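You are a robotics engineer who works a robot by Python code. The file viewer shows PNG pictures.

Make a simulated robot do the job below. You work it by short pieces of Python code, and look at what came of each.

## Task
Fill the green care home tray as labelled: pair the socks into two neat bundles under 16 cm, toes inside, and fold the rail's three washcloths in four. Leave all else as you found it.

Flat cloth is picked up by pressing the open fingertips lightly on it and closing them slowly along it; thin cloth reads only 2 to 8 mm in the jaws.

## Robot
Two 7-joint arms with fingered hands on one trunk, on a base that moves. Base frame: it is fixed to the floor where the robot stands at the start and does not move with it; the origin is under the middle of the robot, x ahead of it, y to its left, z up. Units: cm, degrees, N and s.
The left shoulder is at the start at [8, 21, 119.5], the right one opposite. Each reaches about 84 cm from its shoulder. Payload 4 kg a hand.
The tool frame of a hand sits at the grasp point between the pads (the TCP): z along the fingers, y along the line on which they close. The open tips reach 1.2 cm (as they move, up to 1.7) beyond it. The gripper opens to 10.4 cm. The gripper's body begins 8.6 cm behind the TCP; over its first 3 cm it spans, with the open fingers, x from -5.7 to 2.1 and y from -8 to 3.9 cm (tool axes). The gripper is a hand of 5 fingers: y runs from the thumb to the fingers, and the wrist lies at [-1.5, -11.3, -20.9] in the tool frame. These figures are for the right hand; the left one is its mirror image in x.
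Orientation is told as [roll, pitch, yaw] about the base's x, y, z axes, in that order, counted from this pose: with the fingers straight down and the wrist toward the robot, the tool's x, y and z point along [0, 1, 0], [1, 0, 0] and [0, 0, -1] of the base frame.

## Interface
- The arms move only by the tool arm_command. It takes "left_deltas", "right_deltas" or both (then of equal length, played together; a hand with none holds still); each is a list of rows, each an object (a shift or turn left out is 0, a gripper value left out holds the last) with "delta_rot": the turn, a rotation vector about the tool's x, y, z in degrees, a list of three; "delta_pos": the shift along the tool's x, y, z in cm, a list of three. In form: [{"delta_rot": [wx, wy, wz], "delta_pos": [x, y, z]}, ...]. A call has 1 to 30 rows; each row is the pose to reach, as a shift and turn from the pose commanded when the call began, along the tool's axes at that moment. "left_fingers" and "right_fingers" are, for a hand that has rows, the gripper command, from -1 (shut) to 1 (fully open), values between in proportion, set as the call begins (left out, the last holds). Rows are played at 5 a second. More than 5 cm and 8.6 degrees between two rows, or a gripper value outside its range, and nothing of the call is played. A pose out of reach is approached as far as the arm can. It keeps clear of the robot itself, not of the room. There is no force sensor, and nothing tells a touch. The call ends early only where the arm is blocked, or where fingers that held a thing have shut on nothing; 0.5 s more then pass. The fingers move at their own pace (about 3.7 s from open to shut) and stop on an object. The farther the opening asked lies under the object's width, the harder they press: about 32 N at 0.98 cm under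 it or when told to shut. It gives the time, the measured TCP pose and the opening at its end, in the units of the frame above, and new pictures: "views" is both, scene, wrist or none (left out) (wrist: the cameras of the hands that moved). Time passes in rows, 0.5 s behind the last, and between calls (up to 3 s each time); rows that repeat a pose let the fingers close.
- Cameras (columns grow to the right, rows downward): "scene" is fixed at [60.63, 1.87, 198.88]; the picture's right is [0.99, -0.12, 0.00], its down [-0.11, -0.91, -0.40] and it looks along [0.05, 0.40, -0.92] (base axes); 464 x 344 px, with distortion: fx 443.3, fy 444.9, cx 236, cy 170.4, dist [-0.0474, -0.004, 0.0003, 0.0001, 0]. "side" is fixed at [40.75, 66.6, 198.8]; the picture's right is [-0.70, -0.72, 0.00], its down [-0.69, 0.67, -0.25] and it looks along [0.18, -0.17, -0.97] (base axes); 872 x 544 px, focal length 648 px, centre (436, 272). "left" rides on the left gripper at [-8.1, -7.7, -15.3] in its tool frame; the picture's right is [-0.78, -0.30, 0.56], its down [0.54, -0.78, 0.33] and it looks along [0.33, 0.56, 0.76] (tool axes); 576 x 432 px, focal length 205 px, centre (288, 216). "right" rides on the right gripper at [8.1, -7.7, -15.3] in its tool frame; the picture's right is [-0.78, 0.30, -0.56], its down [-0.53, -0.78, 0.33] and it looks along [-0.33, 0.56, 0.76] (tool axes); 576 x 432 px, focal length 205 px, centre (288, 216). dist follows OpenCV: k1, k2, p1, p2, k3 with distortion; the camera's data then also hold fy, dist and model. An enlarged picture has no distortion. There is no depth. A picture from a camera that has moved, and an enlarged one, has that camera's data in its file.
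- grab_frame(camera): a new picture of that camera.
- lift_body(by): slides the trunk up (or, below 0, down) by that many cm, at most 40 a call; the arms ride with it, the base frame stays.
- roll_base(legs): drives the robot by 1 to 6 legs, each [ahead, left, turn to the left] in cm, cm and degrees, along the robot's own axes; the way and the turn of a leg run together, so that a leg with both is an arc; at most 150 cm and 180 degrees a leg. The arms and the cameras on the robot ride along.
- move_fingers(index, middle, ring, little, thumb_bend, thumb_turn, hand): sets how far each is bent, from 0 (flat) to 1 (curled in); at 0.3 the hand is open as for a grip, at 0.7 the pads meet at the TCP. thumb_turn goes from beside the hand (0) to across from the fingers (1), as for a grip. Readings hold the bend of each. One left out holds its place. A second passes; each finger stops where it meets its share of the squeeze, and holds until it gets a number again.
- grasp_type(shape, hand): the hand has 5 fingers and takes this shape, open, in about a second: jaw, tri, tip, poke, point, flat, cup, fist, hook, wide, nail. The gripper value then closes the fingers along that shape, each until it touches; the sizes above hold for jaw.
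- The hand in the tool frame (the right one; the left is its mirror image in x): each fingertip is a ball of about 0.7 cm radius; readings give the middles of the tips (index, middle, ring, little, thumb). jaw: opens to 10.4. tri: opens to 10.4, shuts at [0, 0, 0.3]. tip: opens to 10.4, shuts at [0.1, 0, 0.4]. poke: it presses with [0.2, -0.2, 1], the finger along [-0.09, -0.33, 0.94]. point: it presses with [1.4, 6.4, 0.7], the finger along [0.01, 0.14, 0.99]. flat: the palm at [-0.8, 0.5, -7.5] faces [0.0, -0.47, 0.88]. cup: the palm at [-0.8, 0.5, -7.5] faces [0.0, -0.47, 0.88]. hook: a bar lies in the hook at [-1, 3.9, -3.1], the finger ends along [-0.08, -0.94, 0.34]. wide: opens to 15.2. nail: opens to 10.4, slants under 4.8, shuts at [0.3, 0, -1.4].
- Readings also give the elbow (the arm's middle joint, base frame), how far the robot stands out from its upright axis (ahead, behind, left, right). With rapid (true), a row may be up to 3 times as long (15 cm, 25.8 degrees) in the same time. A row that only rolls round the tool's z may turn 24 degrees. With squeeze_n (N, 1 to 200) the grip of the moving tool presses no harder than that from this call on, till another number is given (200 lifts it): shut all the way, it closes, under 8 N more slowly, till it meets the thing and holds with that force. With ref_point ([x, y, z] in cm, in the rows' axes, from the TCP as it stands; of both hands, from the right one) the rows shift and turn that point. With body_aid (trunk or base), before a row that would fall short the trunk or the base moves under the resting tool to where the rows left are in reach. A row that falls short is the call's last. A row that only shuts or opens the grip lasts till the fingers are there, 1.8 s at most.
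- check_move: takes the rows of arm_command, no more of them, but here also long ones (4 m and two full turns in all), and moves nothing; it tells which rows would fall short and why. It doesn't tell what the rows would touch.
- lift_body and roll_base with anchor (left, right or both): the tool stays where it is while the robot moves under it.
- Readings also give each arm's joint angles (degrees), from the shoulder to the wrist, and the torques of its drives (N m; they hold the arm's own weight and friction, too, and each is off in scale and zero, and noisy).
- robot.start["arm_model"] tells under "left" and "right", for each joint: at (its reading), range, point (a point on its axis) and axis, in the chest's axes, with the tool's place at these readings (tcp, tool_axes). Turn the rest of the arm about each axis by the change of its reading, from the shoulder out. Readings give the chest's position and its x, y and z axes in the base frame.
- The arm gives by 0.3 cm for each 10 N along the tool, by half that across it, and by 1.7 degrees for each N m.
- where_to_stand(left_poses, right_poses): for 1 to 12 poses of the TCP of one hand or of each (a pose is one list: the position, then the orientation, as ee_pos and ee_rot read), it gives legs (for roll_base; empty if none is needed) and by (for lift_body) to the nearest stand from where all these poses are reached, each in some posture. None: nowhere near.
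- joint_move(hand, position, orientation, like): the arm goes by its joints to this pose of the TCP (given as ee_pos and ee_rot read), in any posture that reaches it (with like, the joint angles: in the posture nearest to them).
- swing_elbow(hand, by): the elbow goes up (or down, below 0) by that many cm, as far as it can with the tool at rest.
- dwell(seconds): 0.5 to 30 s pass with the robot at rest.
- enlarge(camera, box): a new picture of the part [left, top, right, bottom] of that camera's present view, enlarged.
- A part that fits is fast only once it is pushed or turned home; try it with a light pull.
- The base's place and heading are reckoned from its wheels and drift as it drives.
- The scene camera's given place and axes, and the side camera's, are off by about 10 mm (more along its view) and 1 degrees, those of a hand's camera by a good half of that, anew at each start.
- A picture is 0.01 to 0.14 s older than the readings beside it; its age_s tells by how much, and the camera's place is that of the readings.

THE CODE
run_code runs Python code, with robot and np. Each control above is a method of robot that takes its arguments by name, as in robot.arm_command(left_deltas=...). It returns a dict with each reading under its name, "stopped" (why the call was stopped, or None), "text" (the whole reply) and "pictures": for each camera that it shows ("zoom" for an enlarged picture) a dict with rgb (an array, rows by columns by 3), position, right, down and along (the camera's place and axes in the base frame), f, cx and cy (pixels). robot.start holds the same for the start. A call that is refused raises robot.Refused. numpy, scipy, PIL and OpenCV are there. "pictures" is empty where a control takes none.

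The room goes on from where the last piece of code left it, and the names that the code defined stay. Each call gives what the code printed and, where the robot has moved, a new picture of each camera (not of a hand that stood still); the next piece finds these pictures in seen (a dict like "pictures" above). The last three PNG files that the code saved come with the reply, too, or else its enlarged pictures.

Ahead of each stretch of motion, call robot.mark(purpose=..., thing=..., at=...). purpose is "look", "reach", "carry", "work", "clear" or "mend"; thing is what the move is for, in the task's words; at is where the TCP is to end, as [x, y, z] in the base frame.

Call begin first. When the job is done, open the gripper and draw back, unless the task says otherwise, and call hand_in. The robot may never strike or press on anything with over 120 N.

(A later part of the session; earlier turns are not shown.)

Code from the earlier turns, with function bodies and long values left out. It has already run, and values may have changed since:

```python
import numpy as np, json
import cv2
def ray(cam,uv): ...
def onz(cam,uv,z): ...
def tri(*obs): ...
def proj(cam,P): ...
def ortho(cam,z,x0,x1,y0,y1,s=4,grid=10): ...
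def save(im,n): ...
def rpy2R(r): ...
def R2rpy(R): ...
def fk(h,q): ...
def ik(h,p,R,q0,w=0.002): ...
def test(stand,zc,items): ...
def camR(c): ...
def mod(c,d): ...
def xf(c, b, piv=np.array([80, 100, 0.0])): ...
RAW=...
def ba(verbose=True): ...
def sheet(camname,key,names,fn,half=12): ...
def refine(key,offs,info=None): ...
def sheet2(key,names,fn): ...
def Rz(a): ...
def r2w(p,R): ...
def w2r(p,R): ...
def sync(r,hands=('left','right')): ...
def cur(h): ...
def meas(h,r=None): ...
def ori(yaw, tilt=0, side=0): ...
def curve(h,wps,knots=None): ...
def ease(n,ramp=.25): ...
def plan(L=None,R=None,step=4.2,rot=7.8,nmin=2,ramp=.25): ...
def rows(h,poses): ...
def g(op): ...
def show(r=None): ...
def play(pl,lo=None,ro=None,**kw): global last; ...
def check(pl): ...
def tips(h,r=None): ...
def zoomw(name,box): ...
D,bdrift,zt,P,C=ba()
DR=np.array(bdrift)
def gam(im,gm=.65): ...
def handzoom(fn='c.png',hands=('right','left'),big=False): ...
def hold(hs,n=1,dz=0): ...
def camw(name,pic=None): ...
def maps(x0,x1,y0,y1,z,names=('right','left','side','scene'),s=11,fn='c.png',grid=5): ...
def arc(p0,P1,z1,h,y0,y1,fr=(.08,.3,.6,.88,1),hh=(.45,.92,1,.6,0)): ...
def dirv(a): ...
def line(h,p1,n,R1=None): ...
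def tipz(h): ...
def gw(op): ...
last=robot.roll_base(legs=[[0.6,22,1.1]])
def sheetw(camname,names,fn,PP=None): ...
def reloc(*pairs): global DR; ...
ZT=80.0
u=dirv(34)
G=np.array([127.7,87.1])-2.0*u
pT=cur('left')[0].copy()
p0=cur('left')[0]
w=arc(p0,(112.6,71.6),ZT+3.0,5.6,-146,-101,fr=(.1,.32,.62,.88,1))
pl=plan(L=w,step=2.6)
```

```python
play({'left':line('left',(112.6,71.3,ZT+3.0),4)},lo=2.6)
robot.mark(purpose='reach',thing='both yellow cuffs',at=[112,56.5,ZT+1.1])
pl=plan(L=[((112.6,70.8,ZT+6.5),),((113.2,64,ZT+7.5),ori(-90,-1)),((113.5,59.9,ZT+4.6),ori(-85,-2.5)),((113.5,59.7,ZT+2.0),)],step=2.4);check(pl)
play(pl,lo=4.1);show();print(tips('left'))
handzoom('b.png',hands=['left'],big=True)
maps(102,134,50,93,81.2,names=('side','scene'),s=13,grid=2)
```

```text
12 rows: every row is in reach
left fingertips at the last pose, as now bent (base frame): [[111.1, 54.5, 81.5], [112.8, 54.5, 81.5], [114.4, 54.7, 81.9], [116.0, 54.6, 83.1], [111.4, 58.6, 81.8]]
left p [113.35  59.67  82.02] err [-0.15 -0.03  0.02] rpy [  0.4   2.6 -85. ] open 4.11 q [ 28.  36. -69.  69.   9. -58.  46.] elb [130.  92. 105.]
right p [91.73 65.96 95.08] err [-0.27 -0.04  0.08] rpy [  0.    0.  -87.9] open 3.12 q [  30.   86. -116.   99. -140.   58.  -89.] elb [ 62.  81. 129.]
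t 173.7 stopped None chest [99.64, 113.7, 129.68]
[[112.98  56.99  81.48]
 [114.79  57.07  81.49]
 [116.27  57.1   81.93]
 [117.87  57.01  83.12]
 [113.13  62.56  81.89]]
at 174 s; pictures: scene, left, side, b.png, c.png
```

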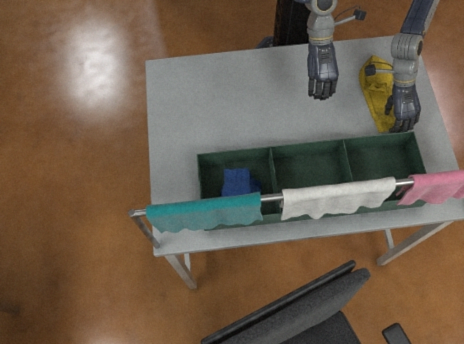

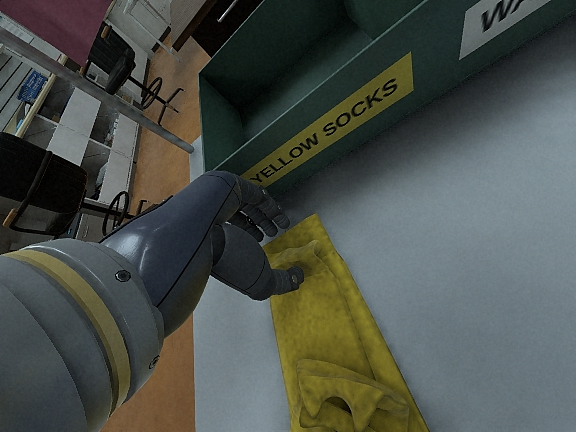

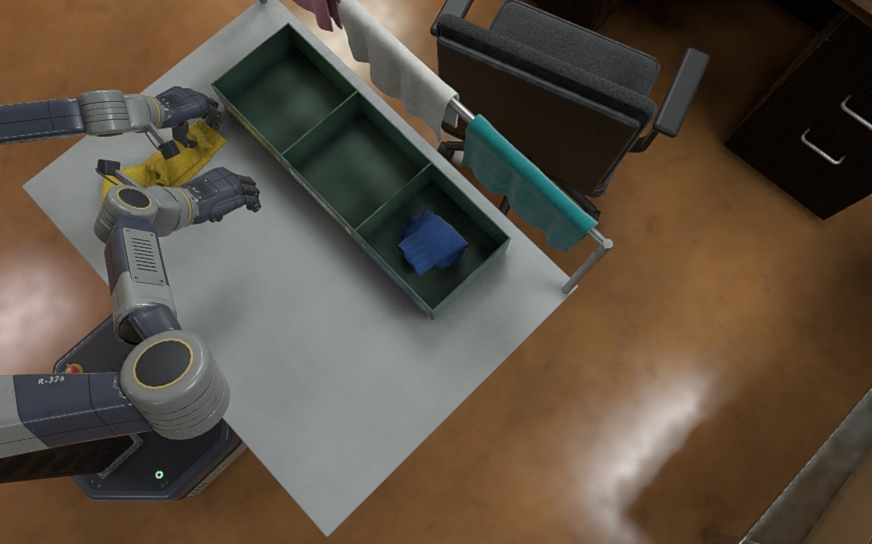

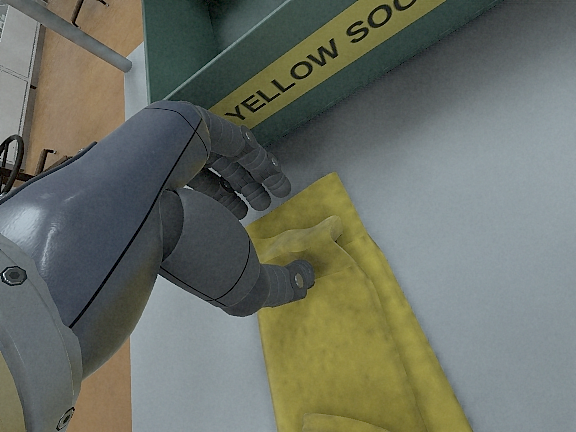

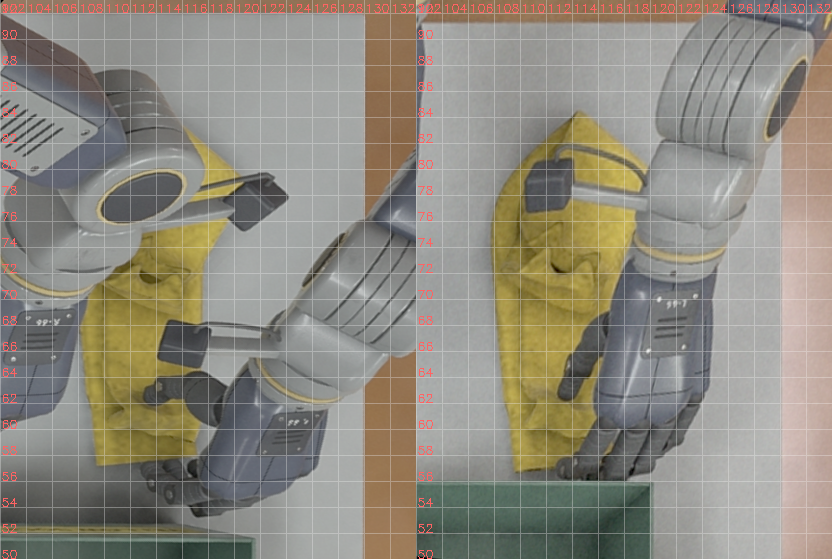

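```python
robot.mark(purpose='work',thing='fold both yellow cuffs over the toes',at=[112,74,ZT+5])
play({'left':line('left',(113.5,59.75,ZT+1.1),2)});print(tipz('left'))
pl={'left':line('left',(113.35,61.5,ZT+1.2),8,ori(-85,-4))};pl['left']+=[pl['left'][-1]]
play(pl,lo=0);print(tipz('left'),last['left_fingertips'])
handzoom('a.png',hands=['left'])
play(plan(L=[((113.3,62.2,ZT+4.2),),((113.2,64.5,ZT+6.8),)],step=2));show()
handzoom('b.png',hands=['left'],big=True)
save(gam(zoomw('side',[110,90,255,181])['rgb'],.7),'c.png')
```

```text
[80.06 80.08 80.51 81.7  80.47]
[80.12 80.17 80.76 81.8  80.48] [[-0.73, 0.62, 0.53], [1.12, 0.36, 0.5], [2.62, -0.04, -0.07], [4.3, 0.17, -1.13], [-0.04, -1.32, 0.31]]
left p [112.99  64.48  86.85] err [-0.21 -0.02  0.05] rpy [  0.1   4.1 -85. ] open 0.0 q [ 36.  31. -71.  86.   7. -71.  44.] elb [131.  95. 104.]
right p [91.73 65.97 95.08] err [-0.27 -0.03  0.08] rpy [  0.    0.  -87.9] open 3.12 q [  30.   86. -116.   99. -140.   58.  -89.] elb [ 62.  81. 129.]
t 178.5 stopped None chest [99.64, 113.72, 129.7]
at 179 s; pictures: scene, left, side, a.png, b.png, c.png
```

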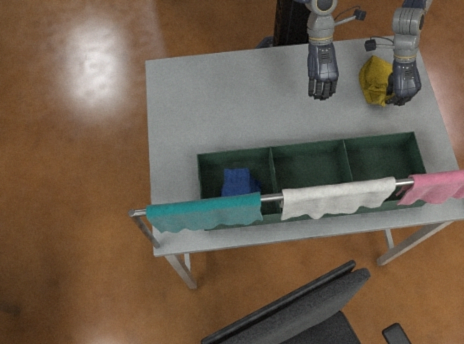

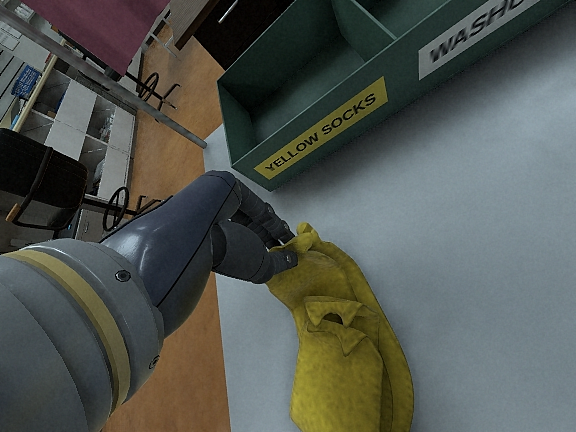

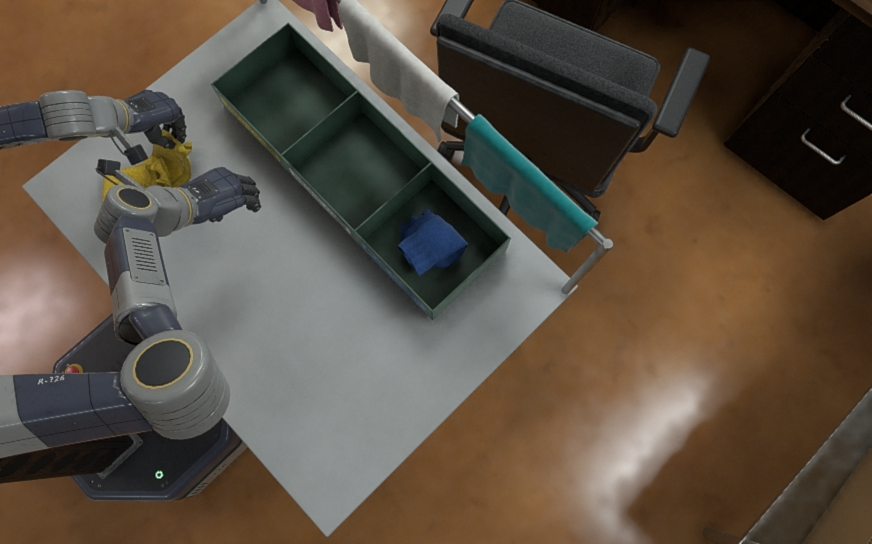

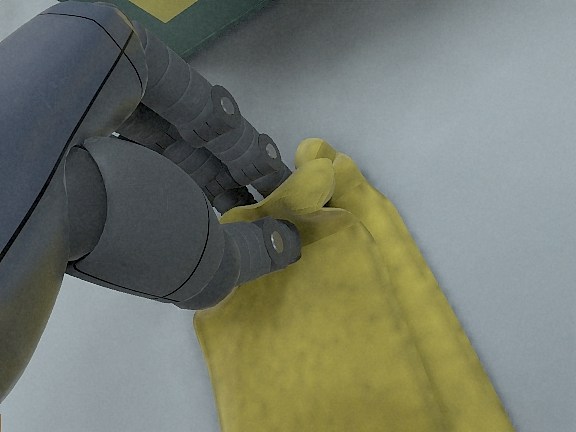

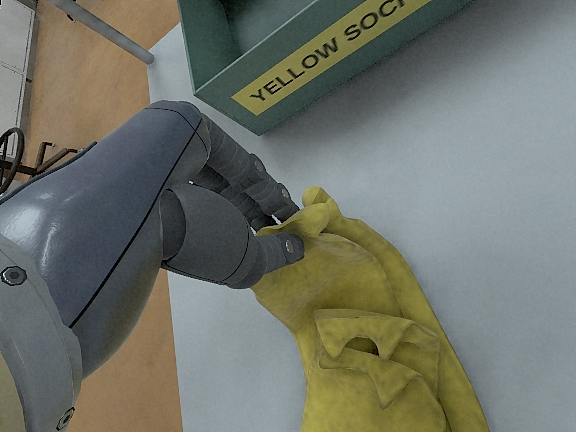

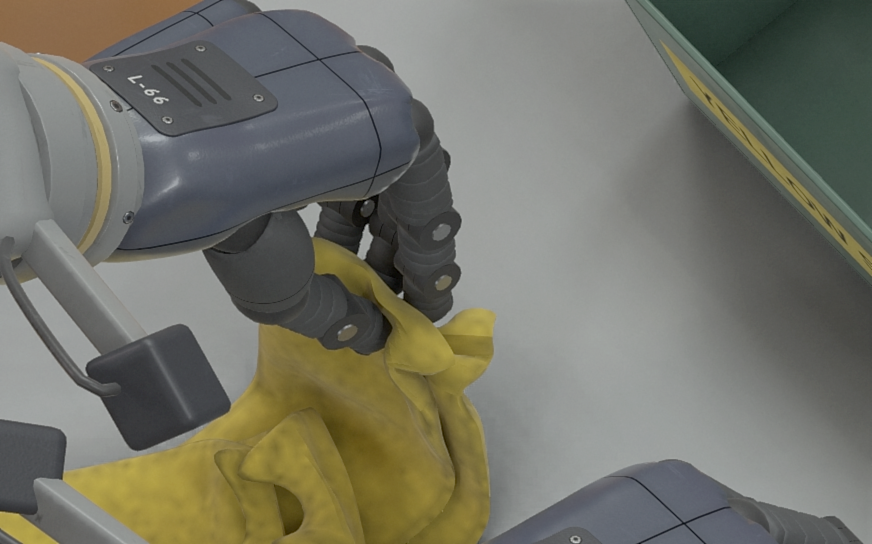

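```python
play(plan(L=[((113.3,68.5,ZT+8.3),ori(-87,-5)),((113.5,73.5,ZT+7.8),ori(-90,-8)),((113.7,77.2,ZT+5.6),ori(-92,-10))],step=2.2));show()
handzoom('b.png',hands=['left'],big=True)
save(gam(zoomw('side',[80,110,225,201])['rgb'],.7),'a.png')
maps(102,128,62,90,82,names=('left','scene'),s=16,grid=2)
```

```text
left p [113.59  77.13  85.64] err [-0.11 -0.07  0.04] rpy [  0.1   9.9 -92.1] open 0.0 q [  81.   16. -109.  106.    2.  -76.   30.] elb [130. 106. 101.]
right p [91.76 65.95 95.07] err [-0.24 -0.05  0.07] rpy [  0.    0.  -87.9] open 3.12 q [  30.   86. -116.   99. -140.   58.  -89.] elb [ 62.  81. 129.]
t 183.9 stopped None chest [99.67, 113.76, 129.72]
at 184 s; pictures: scene, left, side, b.png, a.png, c.png
```

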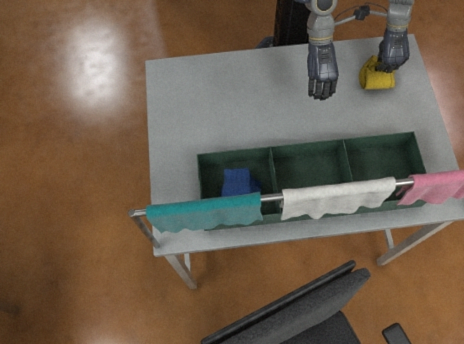

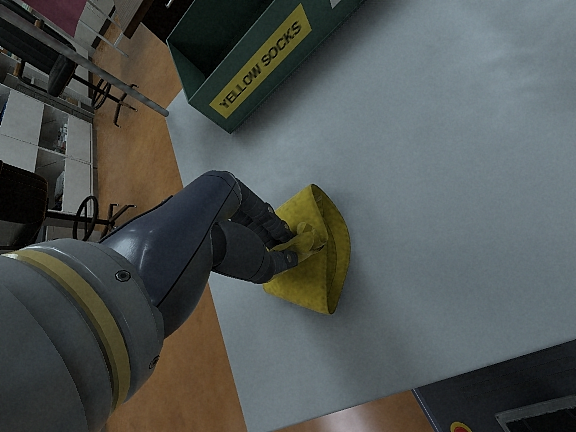

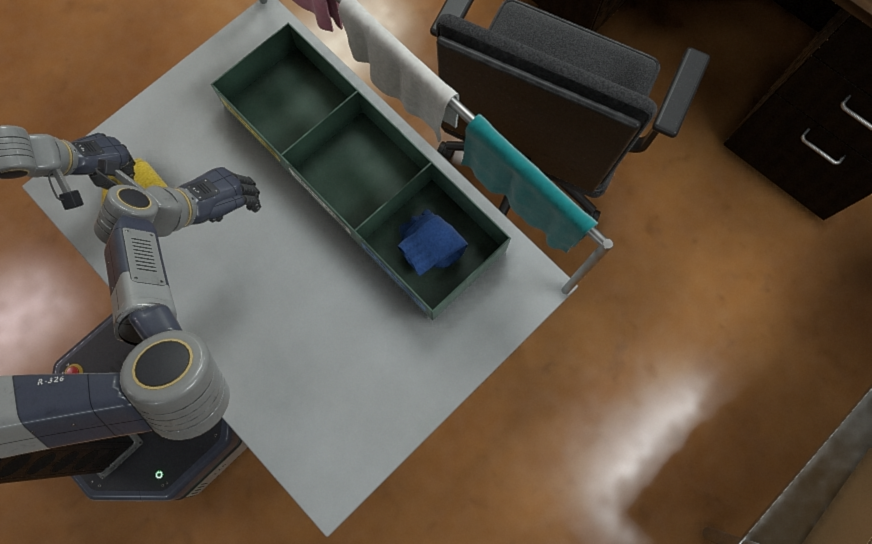

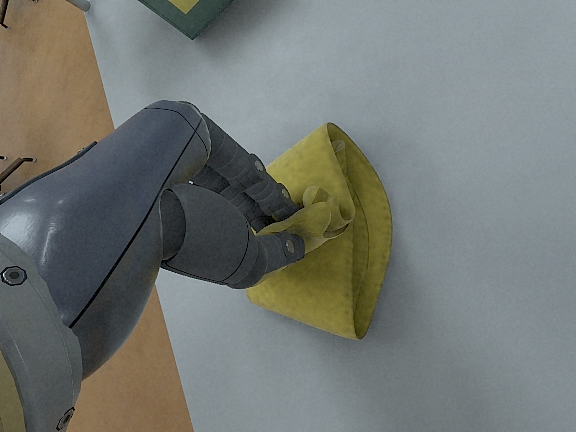

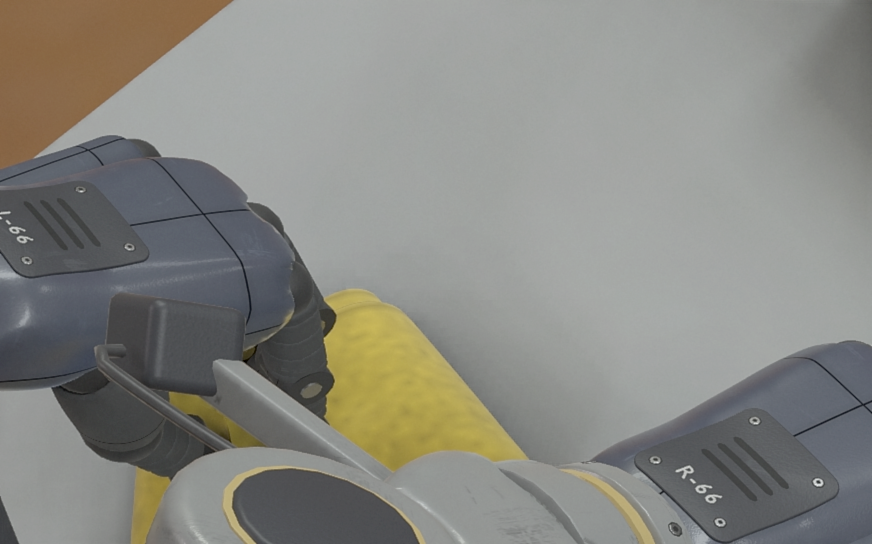

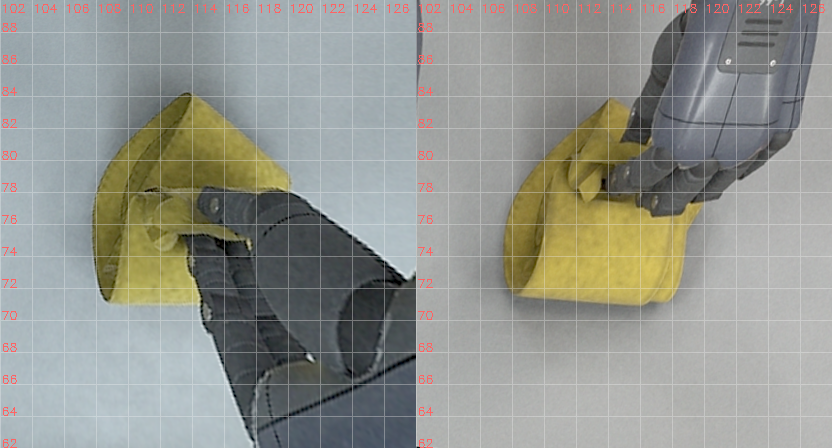

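```python
play({'left':line('left',(113.8,79.0,ZT+5.7),4)+line('left',(113.9,82.5,ZT+5.9),8)[4:]},lo=4.5)
play(plan(L=[((114,82.5,ZT+8.5),ori(-92,-3))],step=2));show()
handzoom('b.png',hands=['left'],big=True)
maps(102,128,62,90,82,names=('left','scene'),s=16,grid=2)
```

```text
left p [113.83  82.48  88.56] err [-0.17 -0.02  0.06] rpy [  0.    2.8 -92.1] open 4.47 q [  88.   36. -134.  121.   -3.  -73.   55.] elb [139. 106. 106.]
right p [91.75 65.97 95.06] err [-0.25 -0.03  0.06] rpy [  0.    0.  -87.9] open 3.12 q [  30.   86. -117.   99. -141.   58.  -89.] elb [ 62.  81. 129.]
t 187.1 stopped None chest [99.66, 113.79, 129.79]
at 187 s; pictures: scene, left, side, b.png, c.png
```

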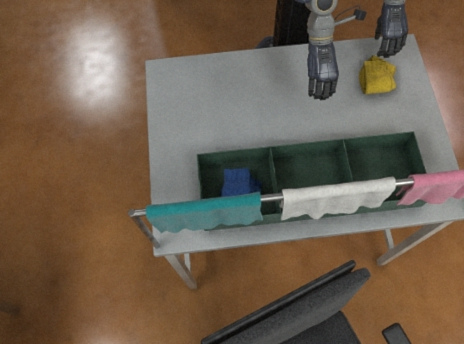

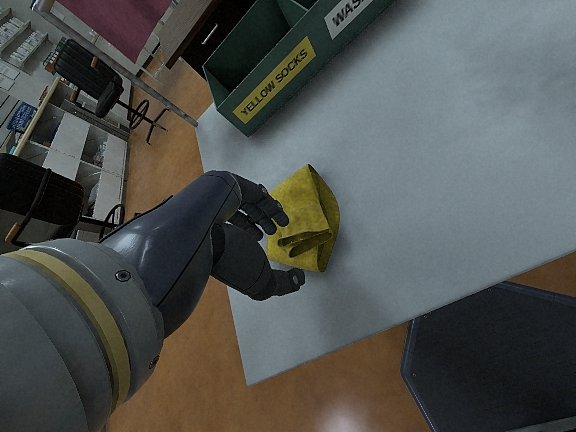

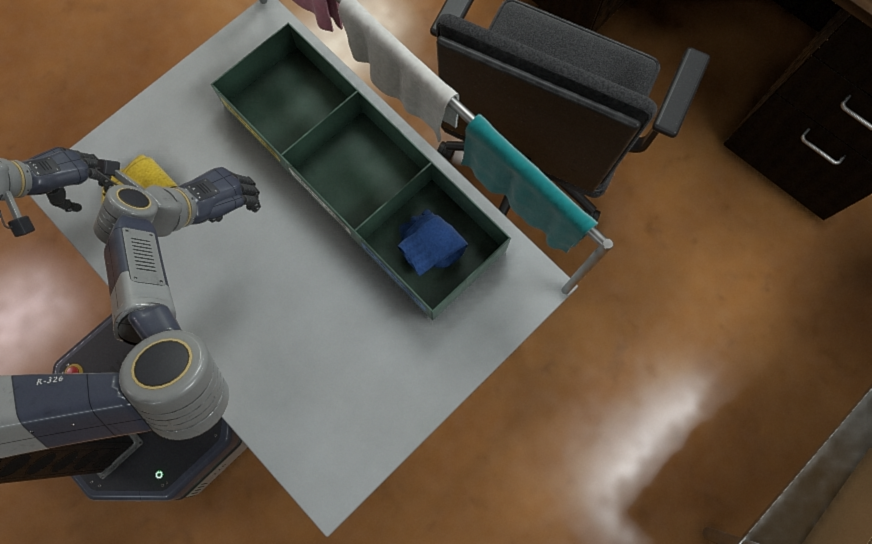

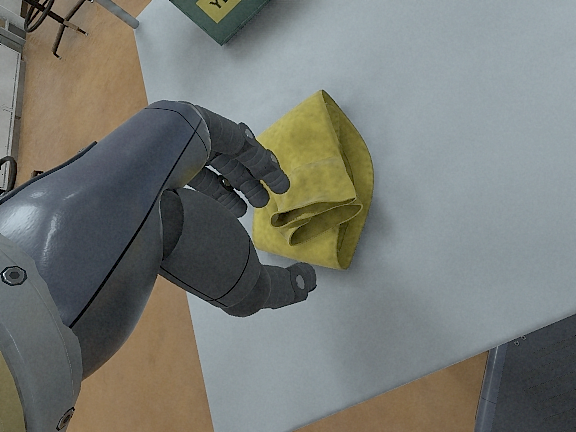

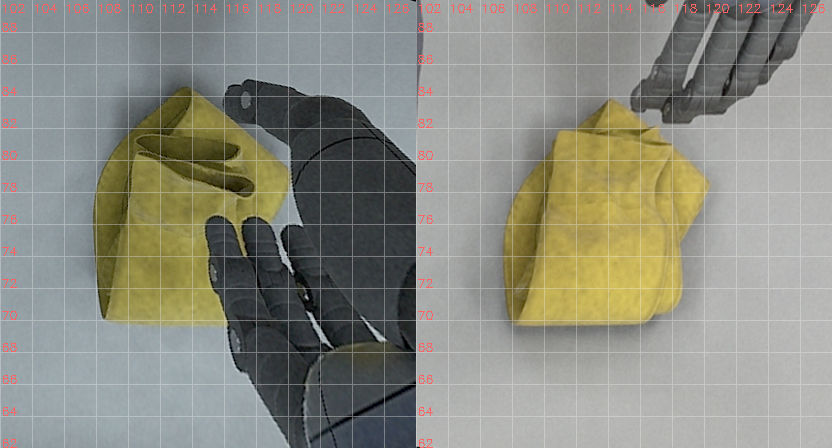

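```python
robot.mark(purpose='reach',thing='yellow sock bundle',at=[112,74,ZT+1])
last=robot.grasp_type(shape='wide',hand='left')
play(plan(L=[((113.6,78,ZT+7),ori(-92,0)),((113.5,77.0,ZT+4),),((113.5,77.0,ZT+.2),)],step=2.2),lo=10.4);print(last['left_opening'],tips('left'))
handzoom('a.png',hands=['left'],big=True)
pl=plan(L=[((113,74,ZT+12),),((107,45,ZT+13),ori(-92,9)),((106.2,42.8,ZT+2.8),)]);check(pl)
```

```text
15.16 [[112.51  68.79  81.55]
 [114.11  68.6   81.5 ]
 [115.85  68.56  81.83]
 [117.65  69.08  83.99]
 [113.7   85.36  81.65]]
21 rows: left hand would fall short: row 20, 21 (row 20: joint 4 at its end (1 is at the shoulder); short by 0.5 cm and 0.0 degrees; the last pose is in reach with the trunk moved by -15.0 cm; with body_aid the robot looks for a place from which the rows are in reach)
left fingertips at the last pose, as now bent (base frame): [[103.0, 31.9, 85.5], [104.7, 31.7, 85.4], [106.4, 31.7, 85.8], [108.2, 32.4, 87.8], [104.4, 48.2, 83.0]]
at 190 s; pictures: scene, left, side, a.png
```

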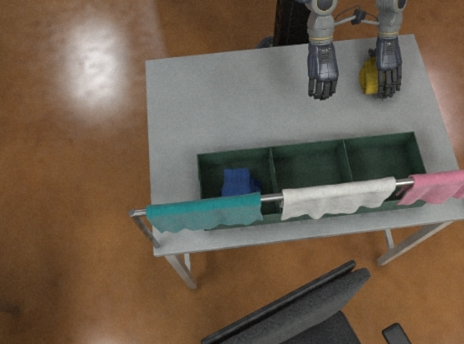

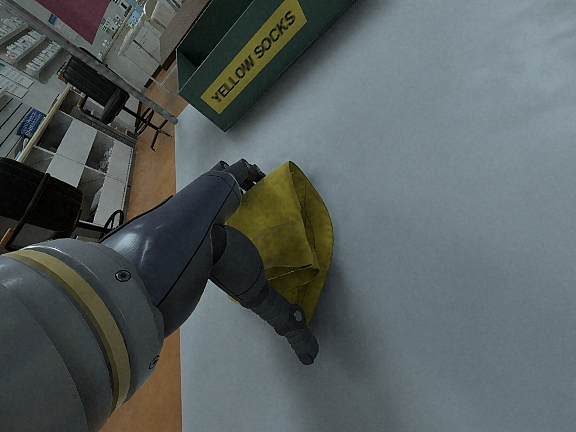

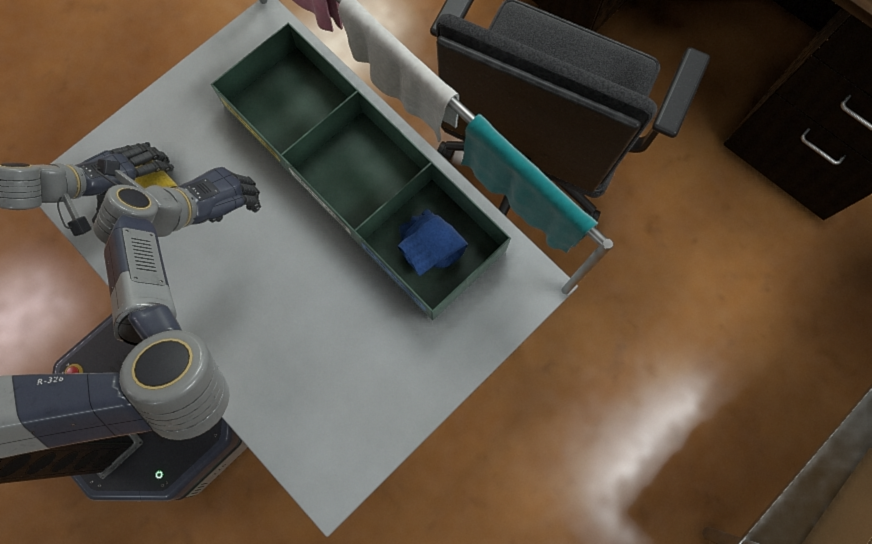

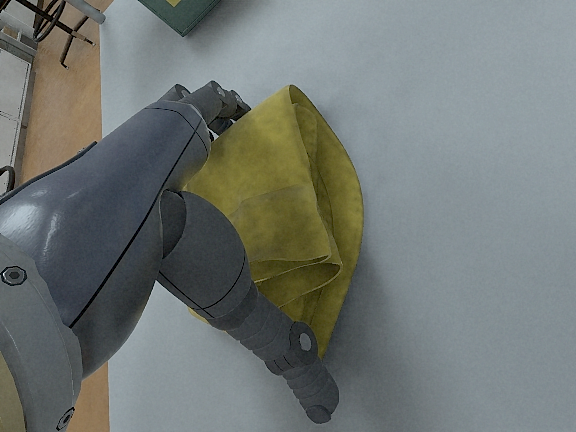

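```python
Rm=cur('left')[1]
zs_=[.3,.45,.6,.8,.95,1.1,1.25,1.4]+[1.4]*10
play({'left':[(np.array([113.5,77.0,ZT+z]),Rm) for z in zs_]},lo=gw(5.5),squeeze_n=8);print(last['left_opening'],tipz('left'))
handzoom('a.png',hands=['left'],big=True)
robot.mark(purpose='carry',thing='yellow sock bundle to YELLOW SOCKS',at=[104.5,40,ZT+2.8])
play(plan(L=[((113.5,76.8,ZT+5),),((112,72,ZT+12),ori(-92,2))],step=2.5));print(last['left_opening'])
handzoom('b.png',hands=['left'],big=True)
```

```text
2.07 [80.34 80.38 80.77 82.01 80.45]
1.19
at 196 s; pictures: scene, left, side, a.png, b.png
```

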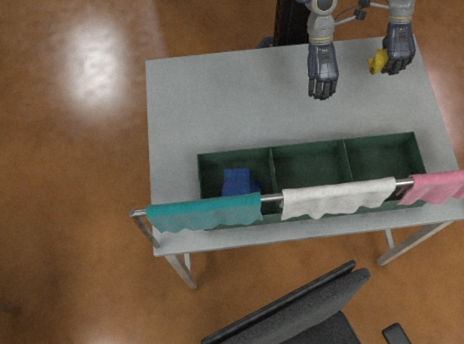

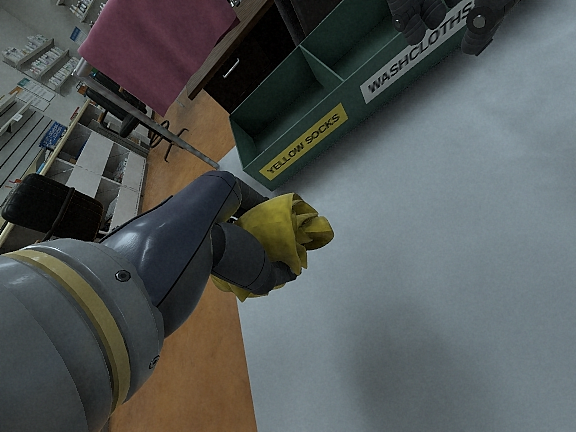

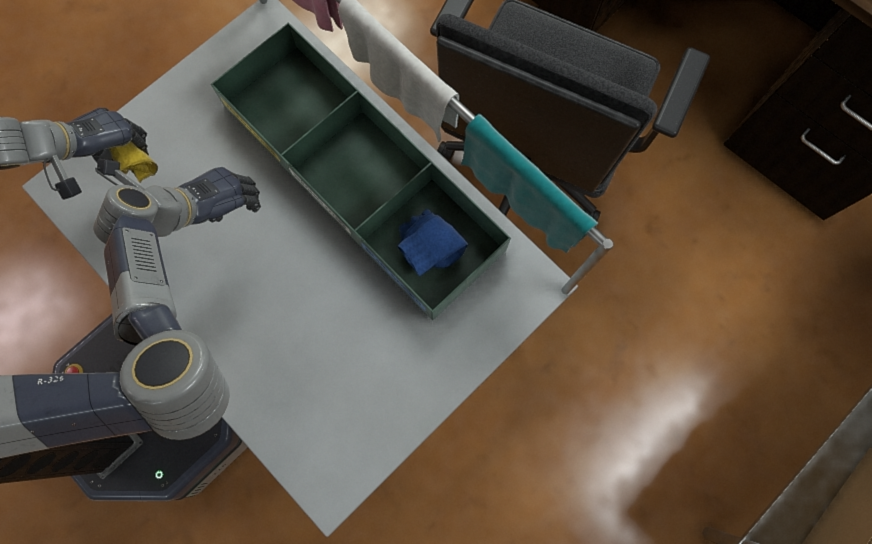

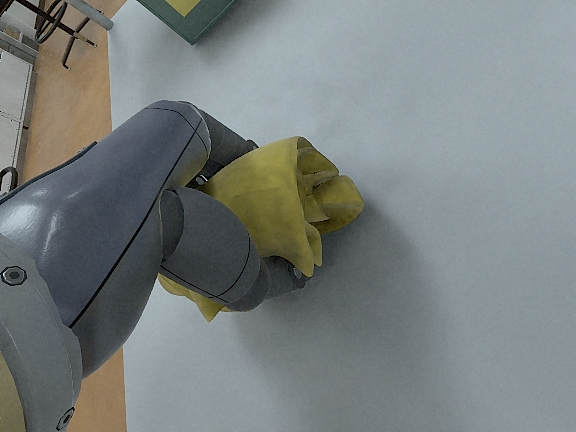

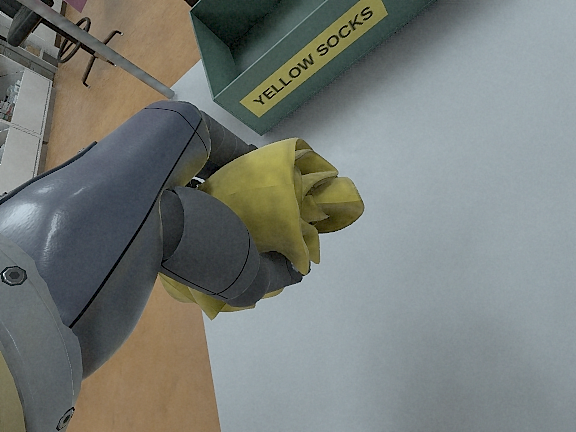

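```python
def orthov(cam,y,x0,x1,z0,z1,s=10,grid=5):
    xs=np.arange(x1,x0,-1/s);zs=np.arange(z1,z0,-1/s)
    X,Z=np.meshgrid(xs,zs);Pp=np.stack([X,np.full_like(X,y),Z],-1)
    uv=proj(cam,Pp).astype(np.float32);uv[(Pp-cam['position'])@cam['along']<=0]=-10
    im=gam(cv2.remap(np.ascontiguousarray(cam['rgb']),uv[...,0],uv[...,1],cv2.INTER_CUBIC))
    ov=im.copy()
    for x in range(int(np.ceil(x0/grid)*grid),int(x1),grid): c=int((x1-x)*s);cv2.line(ov,(c,0),(c,im.shape[0]),(255,255,255),1)
    for z in range(int(np.ceil(z0/grid)*grid),int(z1),grid): c=int((z1-z)*s);cv2.line(ov,(0,c),(im.shape[1],c),(255,255,255),1)
    im=cv2.addWeighted(ov,.3,im,.7,0)
    for x in range(int(np.ceil(x0/grid)*grid),int(x1),grid): cv2.putText(im,str(x),(int((x1-x)*s)+1,12),0,.4,(255,60,60),1)
    for z in range(int(np.ceil(z0/grid)*grid),int(z1),grid): cv2.putText(im,str(z),(1,int((z1-z)*s)-1),0,.4,(255,60,60),1)
    return im
def grab(n): return camw(n,robot.grab_frame(camera=n)['pictures'][n])
cR=grab('right');cL=grab('left');cS=grab('side');cC=grab('scene')
old=[xf(mod(RAW[k],D[k[:-1]]),bdrift) for k in('right1','left1')]
save(np.vstack([orthov(c,31.9,38,135,88,116,s=10) for c in (cR,cL,old[0],old[1])]),'a.png')
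save(np.vstack([orthov(zoomw('side',[240,0,640,290]),31.9,38,135,88,116,s=10),orthov(zoomw('scene',[120,150,464,250]),29.7,38,135,88,116,s=10),orthov(C['right0'],29.7,38,135,88,116,s=10),orthov(C['left0'],31.9,38,135,88,116,s=10)]),'b.png')
```

```text
at 200 s; pictures: a.png, b.png
```

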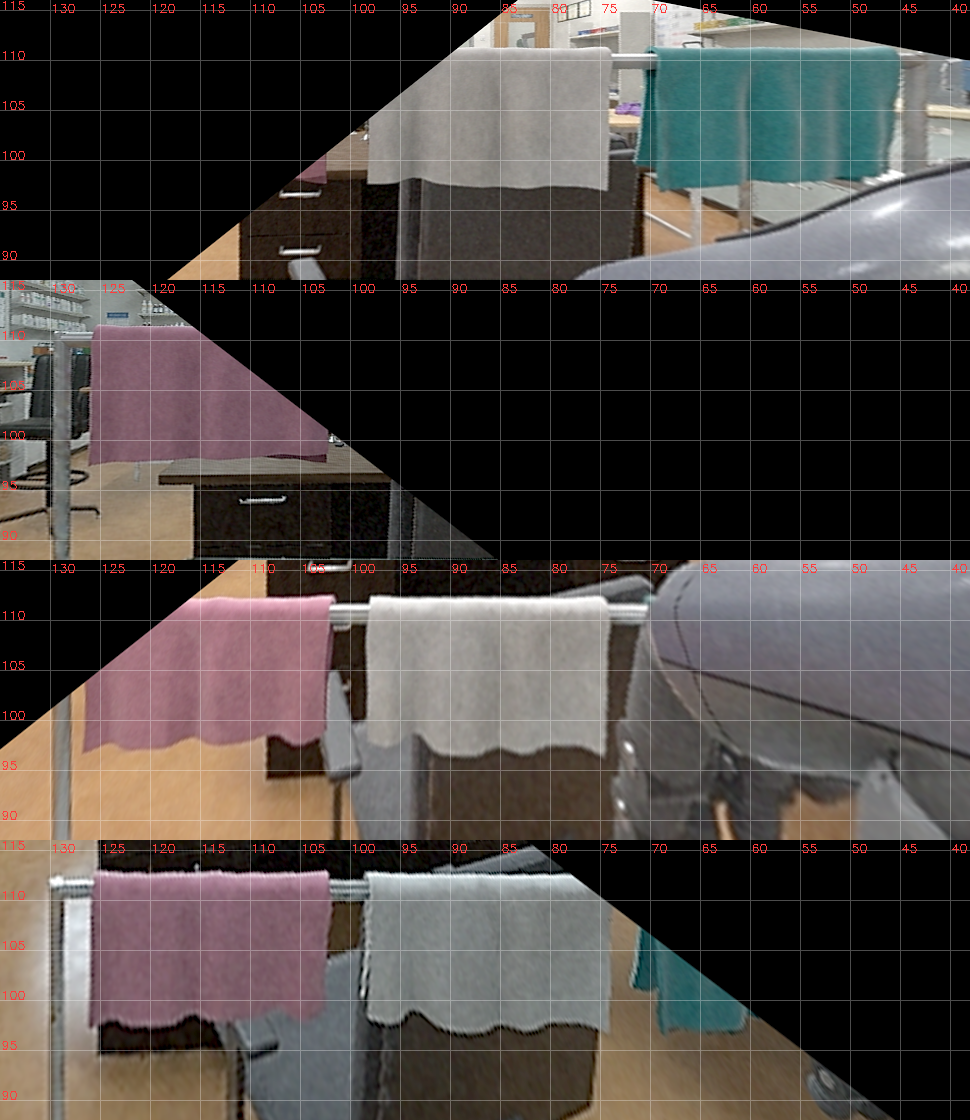

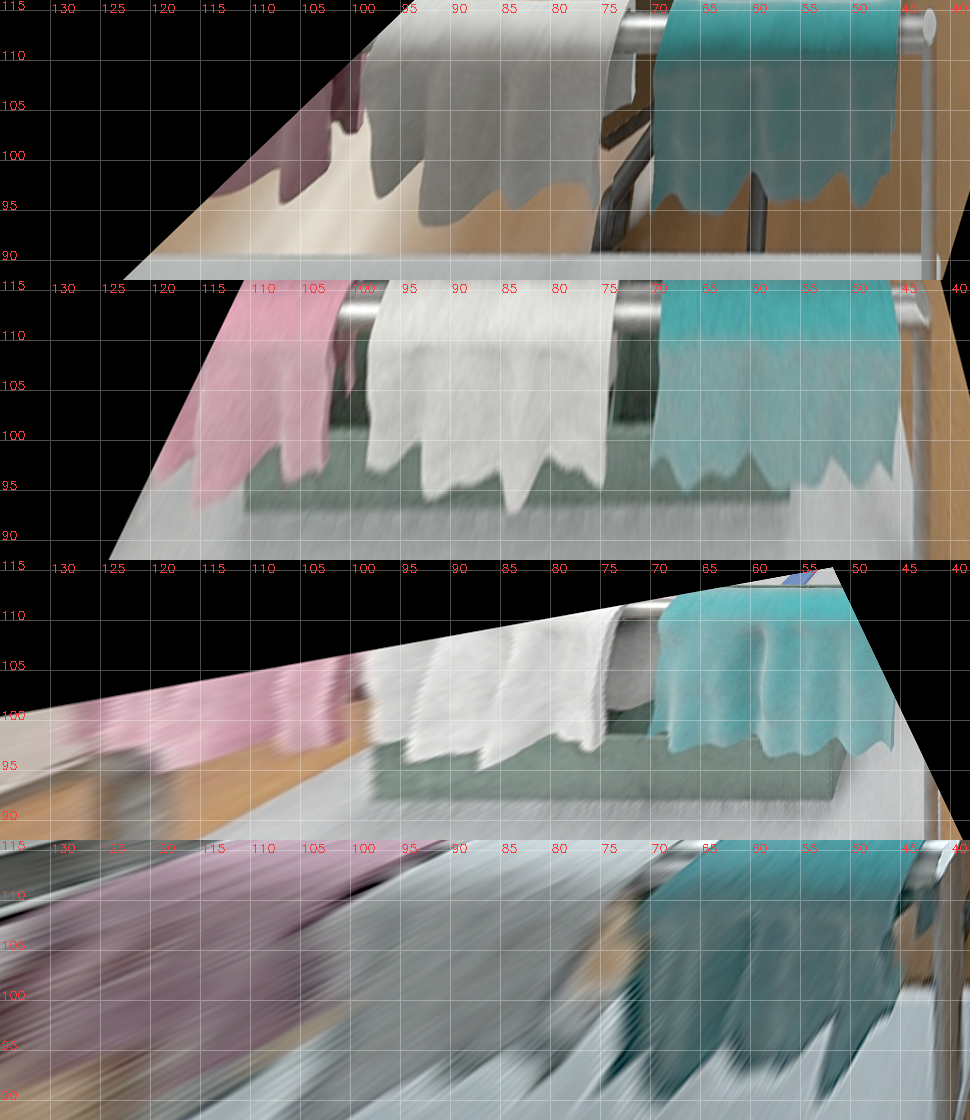

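```python
def basew():
    x,y,h=last['robot x, y, heading'];p,_=r2w([x,y,0],np.eye(3));return p[:2],h+DR[2]
print(basew())
for zb in(20,28):
    print(zb,[tuple(onz(cS,uv,zb)[:2].round(1)) for uv in[(124,311),(55,361),(52,395),(88,498),(180,498),(243,446)]],'flange',[tuple(onz(cS,uv,zb)[:2].round(1)) for uv in[(105,393),(143,442),(110,478)]])
l2=xf(mod(RAW['left2'],D['left']),bdrift);l3=xf(mod(RAW['left3'],D['left']),bdrift)
print('right front leg foot',onz(l2,(410,255),0),onz(l3,(410,256),0),onz(C['left0'],(339,311),0))
print('base in left2',[tuple(onz(l2,uv,24)[:2].round(1)) for uv in[(481,276),(426,318),(430,405)]])
def testw(stand,zc,items):
    for h,Pw,Rw in items:
        p=Rz(90)@(np.array(Pw,float)-[stand[0],stand[1]-.5,zc]);R=Rz(90)@Rw
        best=None
        for q0 in ([[30,50,-90,80,10,-50,30],[60,70,-120,90,90,-30,-30]] if h=='left' else [[10,70,-105,80,-140,60,-90],[40,80,-120,80,-100,40,-110]]):
            q,e,pts=ik(h,p,R,q0)
            if best is None or e<best[1]-.05: best=(q,e,pts)
        q,e,pts=best
        print(h,np.round(Pw,1),R2rpy(Rw).round(0),'q',q.round(0),'e %.2f'%e,'d %.0f'%np.linalg.norm(pts[5]-pts[1]))
print(ori(-90,0,15)[:,2], 'tool z with side=15')
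for xc in(86.3,113.8):
    testw((97,108),130,[('left',(xc+9.1,30.8,110.2),ori(-90,15,-15)),('right',(xc-9.1,30.8,110.2),ori(-90,15,15))])
testw((97,108),130,[('left',(105,73,83),ori(-90,10,-15)),('right',(87,73,83),ori(-90,10,15)),('right',(86,65,81.3),ori(0,4)),('right',(86,49,106),ori(-90,0)),('right',(86,37,94),ori(-90,0)),('right',(86,46,83),ori(-90,-10)),('left',(106.2,43,82.8),ori(-92,0))])
```

```text
(array([100.53, 117.26]), np.float64(-90.10889787674546))
20 [(np.float64(125.4), np.float64(106.3)), (np.float64(127.5), np.float64(128.6)), (np.float64(120.5), np.float64(134.6)), (np.float64(92.2), np.float64(143.7)), (np.float64(75.4), np.float64(126.3)), (np.float64(74.0), np.float64(106.0))] flange [(np.float64(110.9), np.float64(124.0)), (np.float64(93.4), np.float64(124.5)), (np.float64(92.2), np.float64(136.5))]
28 [(np.float64(121.6), np.float64(104.6)), (np.float64(123.6), np.float64(125.8)), (np.float64(117.0), np.float64(131.6)), (np.float64(89.9), np.float64(140.2)), (np.float64(73.8), np.float64(123.7)), (np.float64(72.5), np.float64(104.2))] flange [(np.float64(107.8), np.float64(121.4)), (np.float64(91.1), np.float64(121.9)), (np.float64(89.9), np.float64(133.4))]
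right front leg foot [44.96 88.34  0.  ] [45.44 88.87  0.  ] [42.33 88.78  0.  ]
base in left2 [(np.float64(54.6), np.float64(107.2)), (np.float64(68.1), np.float64(93.4)), (np.float64(89.6), np.float64(92.9))]
[ 0.26  0.   -0.97] tool z with side=15
left [ 95.4  30.8 110.2] [-15. -15. -90.] q [  1.  76. -61.  39.  38. -46.  44.] e 0.00 d 55
right [ 77.2  30.8 110.2] [ 15. -15. -90.] q [  29.   81.  -78.   48. -108.   38. -158.] e 0.00 d 53
left [122.9  30.8 110.2] [-15. -15. -90.] q [ 29.  72. -51.  43.  61. -48.   3.] e 0.00 d 54
right [104.7  30.8 110.2] [ 15. -15. -90.] q [  -9.   86.  -89.   27. -121.   39. -126.] e 0.00 d 57
left [105  73  83] [-15. -10. -90.] q [  64.   49. -147.  107.  -28.  -57.  113.] e 0.55 d 32
right [87 73 83] [ 15. -10. -90.] q [ 107.   37. -143.  106. -164.   31. -141.] e 4.47 d 33
right [86.  65.  81.3] [ 0. -4.  0.] q [  31.   80. -147.   75. -164.  -24. -135.] e 1.94 d 45
right [ 86  49 106] [  0.   0. -90.] q [  31.   89.  -96.   88. -124.   66. -115.] e 0.00 d 40
right [86 37 94] [  0.   0. -90.] q [  13.   75.  -97.   43. -122.   45. -134.] e 0.00 d 54
right [86 46 83] [  0.  10. -90.] q [  16.   66. -104.   49. -124.   45. -128.] e 0.00 d 53
left [106.2  43.   82.8] [  0.   0. -92.] q [ 14.  51. -75.  47.  25. -44.  45.] e 0.00 d 53
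at 200 s; pictures: none, as the robot has not moved
```

```python
zs=zoomw('side',[190,10,530,330]);save(gam(ortho(zs,88.45,52,120,30,56,s=14,grid=2),.55),'a.png')
for n,d in(('K1',(0,-.4)),('K2',(0,-1.1)),('K3',(0,-1.1)),('K4',(0,-.4))): P[n+'n']=P[n]+[d[0],d[1],0]
P['D1']=np.array([75.85,52.85,88.45]);P['D2']=np.array([96.05,52.6,88.45]);P['D3']=np.array([95.9,33.3,88.45]);P['D4']=np.array([75.6,33.55,88.45])
TR=['K1n','D1','D2','K2n','K3n','D3','D4','K4n']
IS=sheetw('side',TR,'b.png');IR=sheetw('right',TR,'c.png')
```

```text
at 203 s; pictures: a.png, b.png, c.png
```

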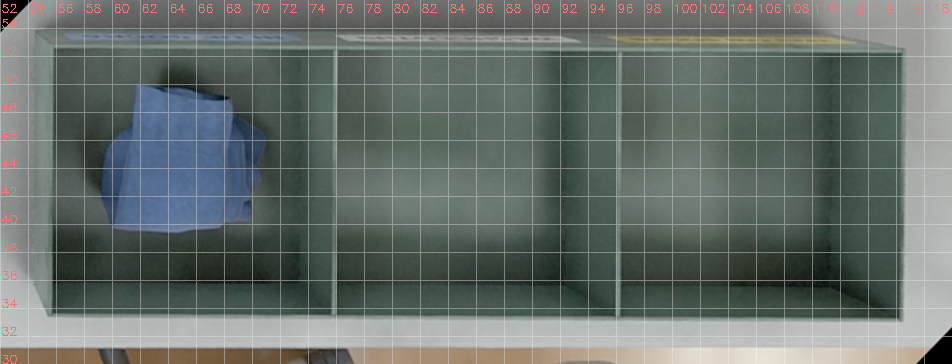

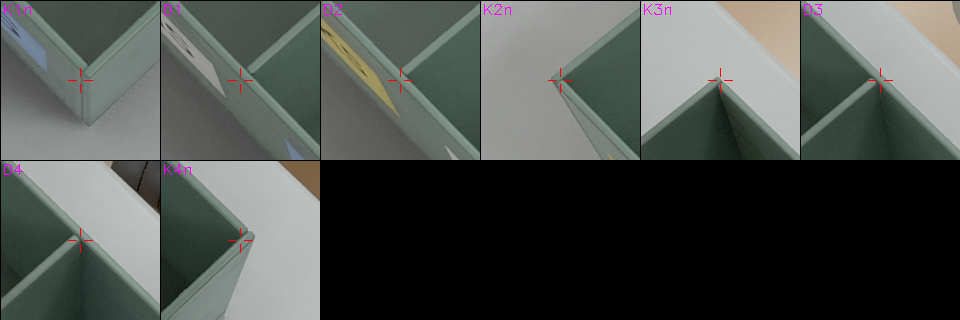

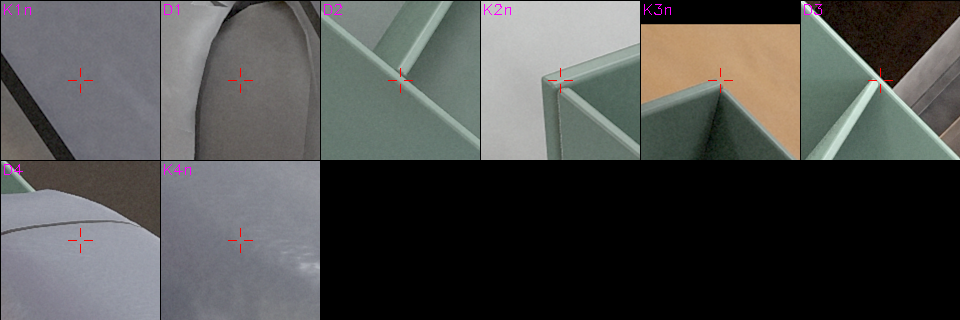

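```python
for n,o in {'K1n':(5,-4),'D1':(2,-1),'D2':(0,-1),'K2n':(-3,-1),'K3n':(-2,0),'D3':(-3,-2),'D4':(-1,-2),'K4n':(7,-6)}.items():
    z,c,_,_=IS[n];P[n]=onz(camw('side',z),c+o,88.45)
print({n:P[n] for n in TR})
last=robot.roll_base(legs=[[7.2,-3.5,0]]);sync(last);print(last['stopped'],basew(),last['left_opening'])
IR=sheetw('right',TR,'a.png');IL=sheetw('left',TR,'b.png')
```

```text
{'K1n': array([55.57, 52.91, 88.45]), 'D1': array([75.83, 52.79, 88.45]), 'D2': array([96.07, 52.58, 88.45]), 'K2n': array([116.42,  52.41,  88.45]), 'K3n': array([116.29,  33.12,  88.45]), 'D3': array([96.01, 33.32, 88.45]), 'D4': array([75.66, 33.53, 88.45]), 'K4n': array([55.54, 33.52, 88.45])}
None (array([ 97.01, 110.39]), np.float64(-90.10889787674546)) 1.19
at 208 s; pictures: scene, right, left, side, a.png, b.png
```

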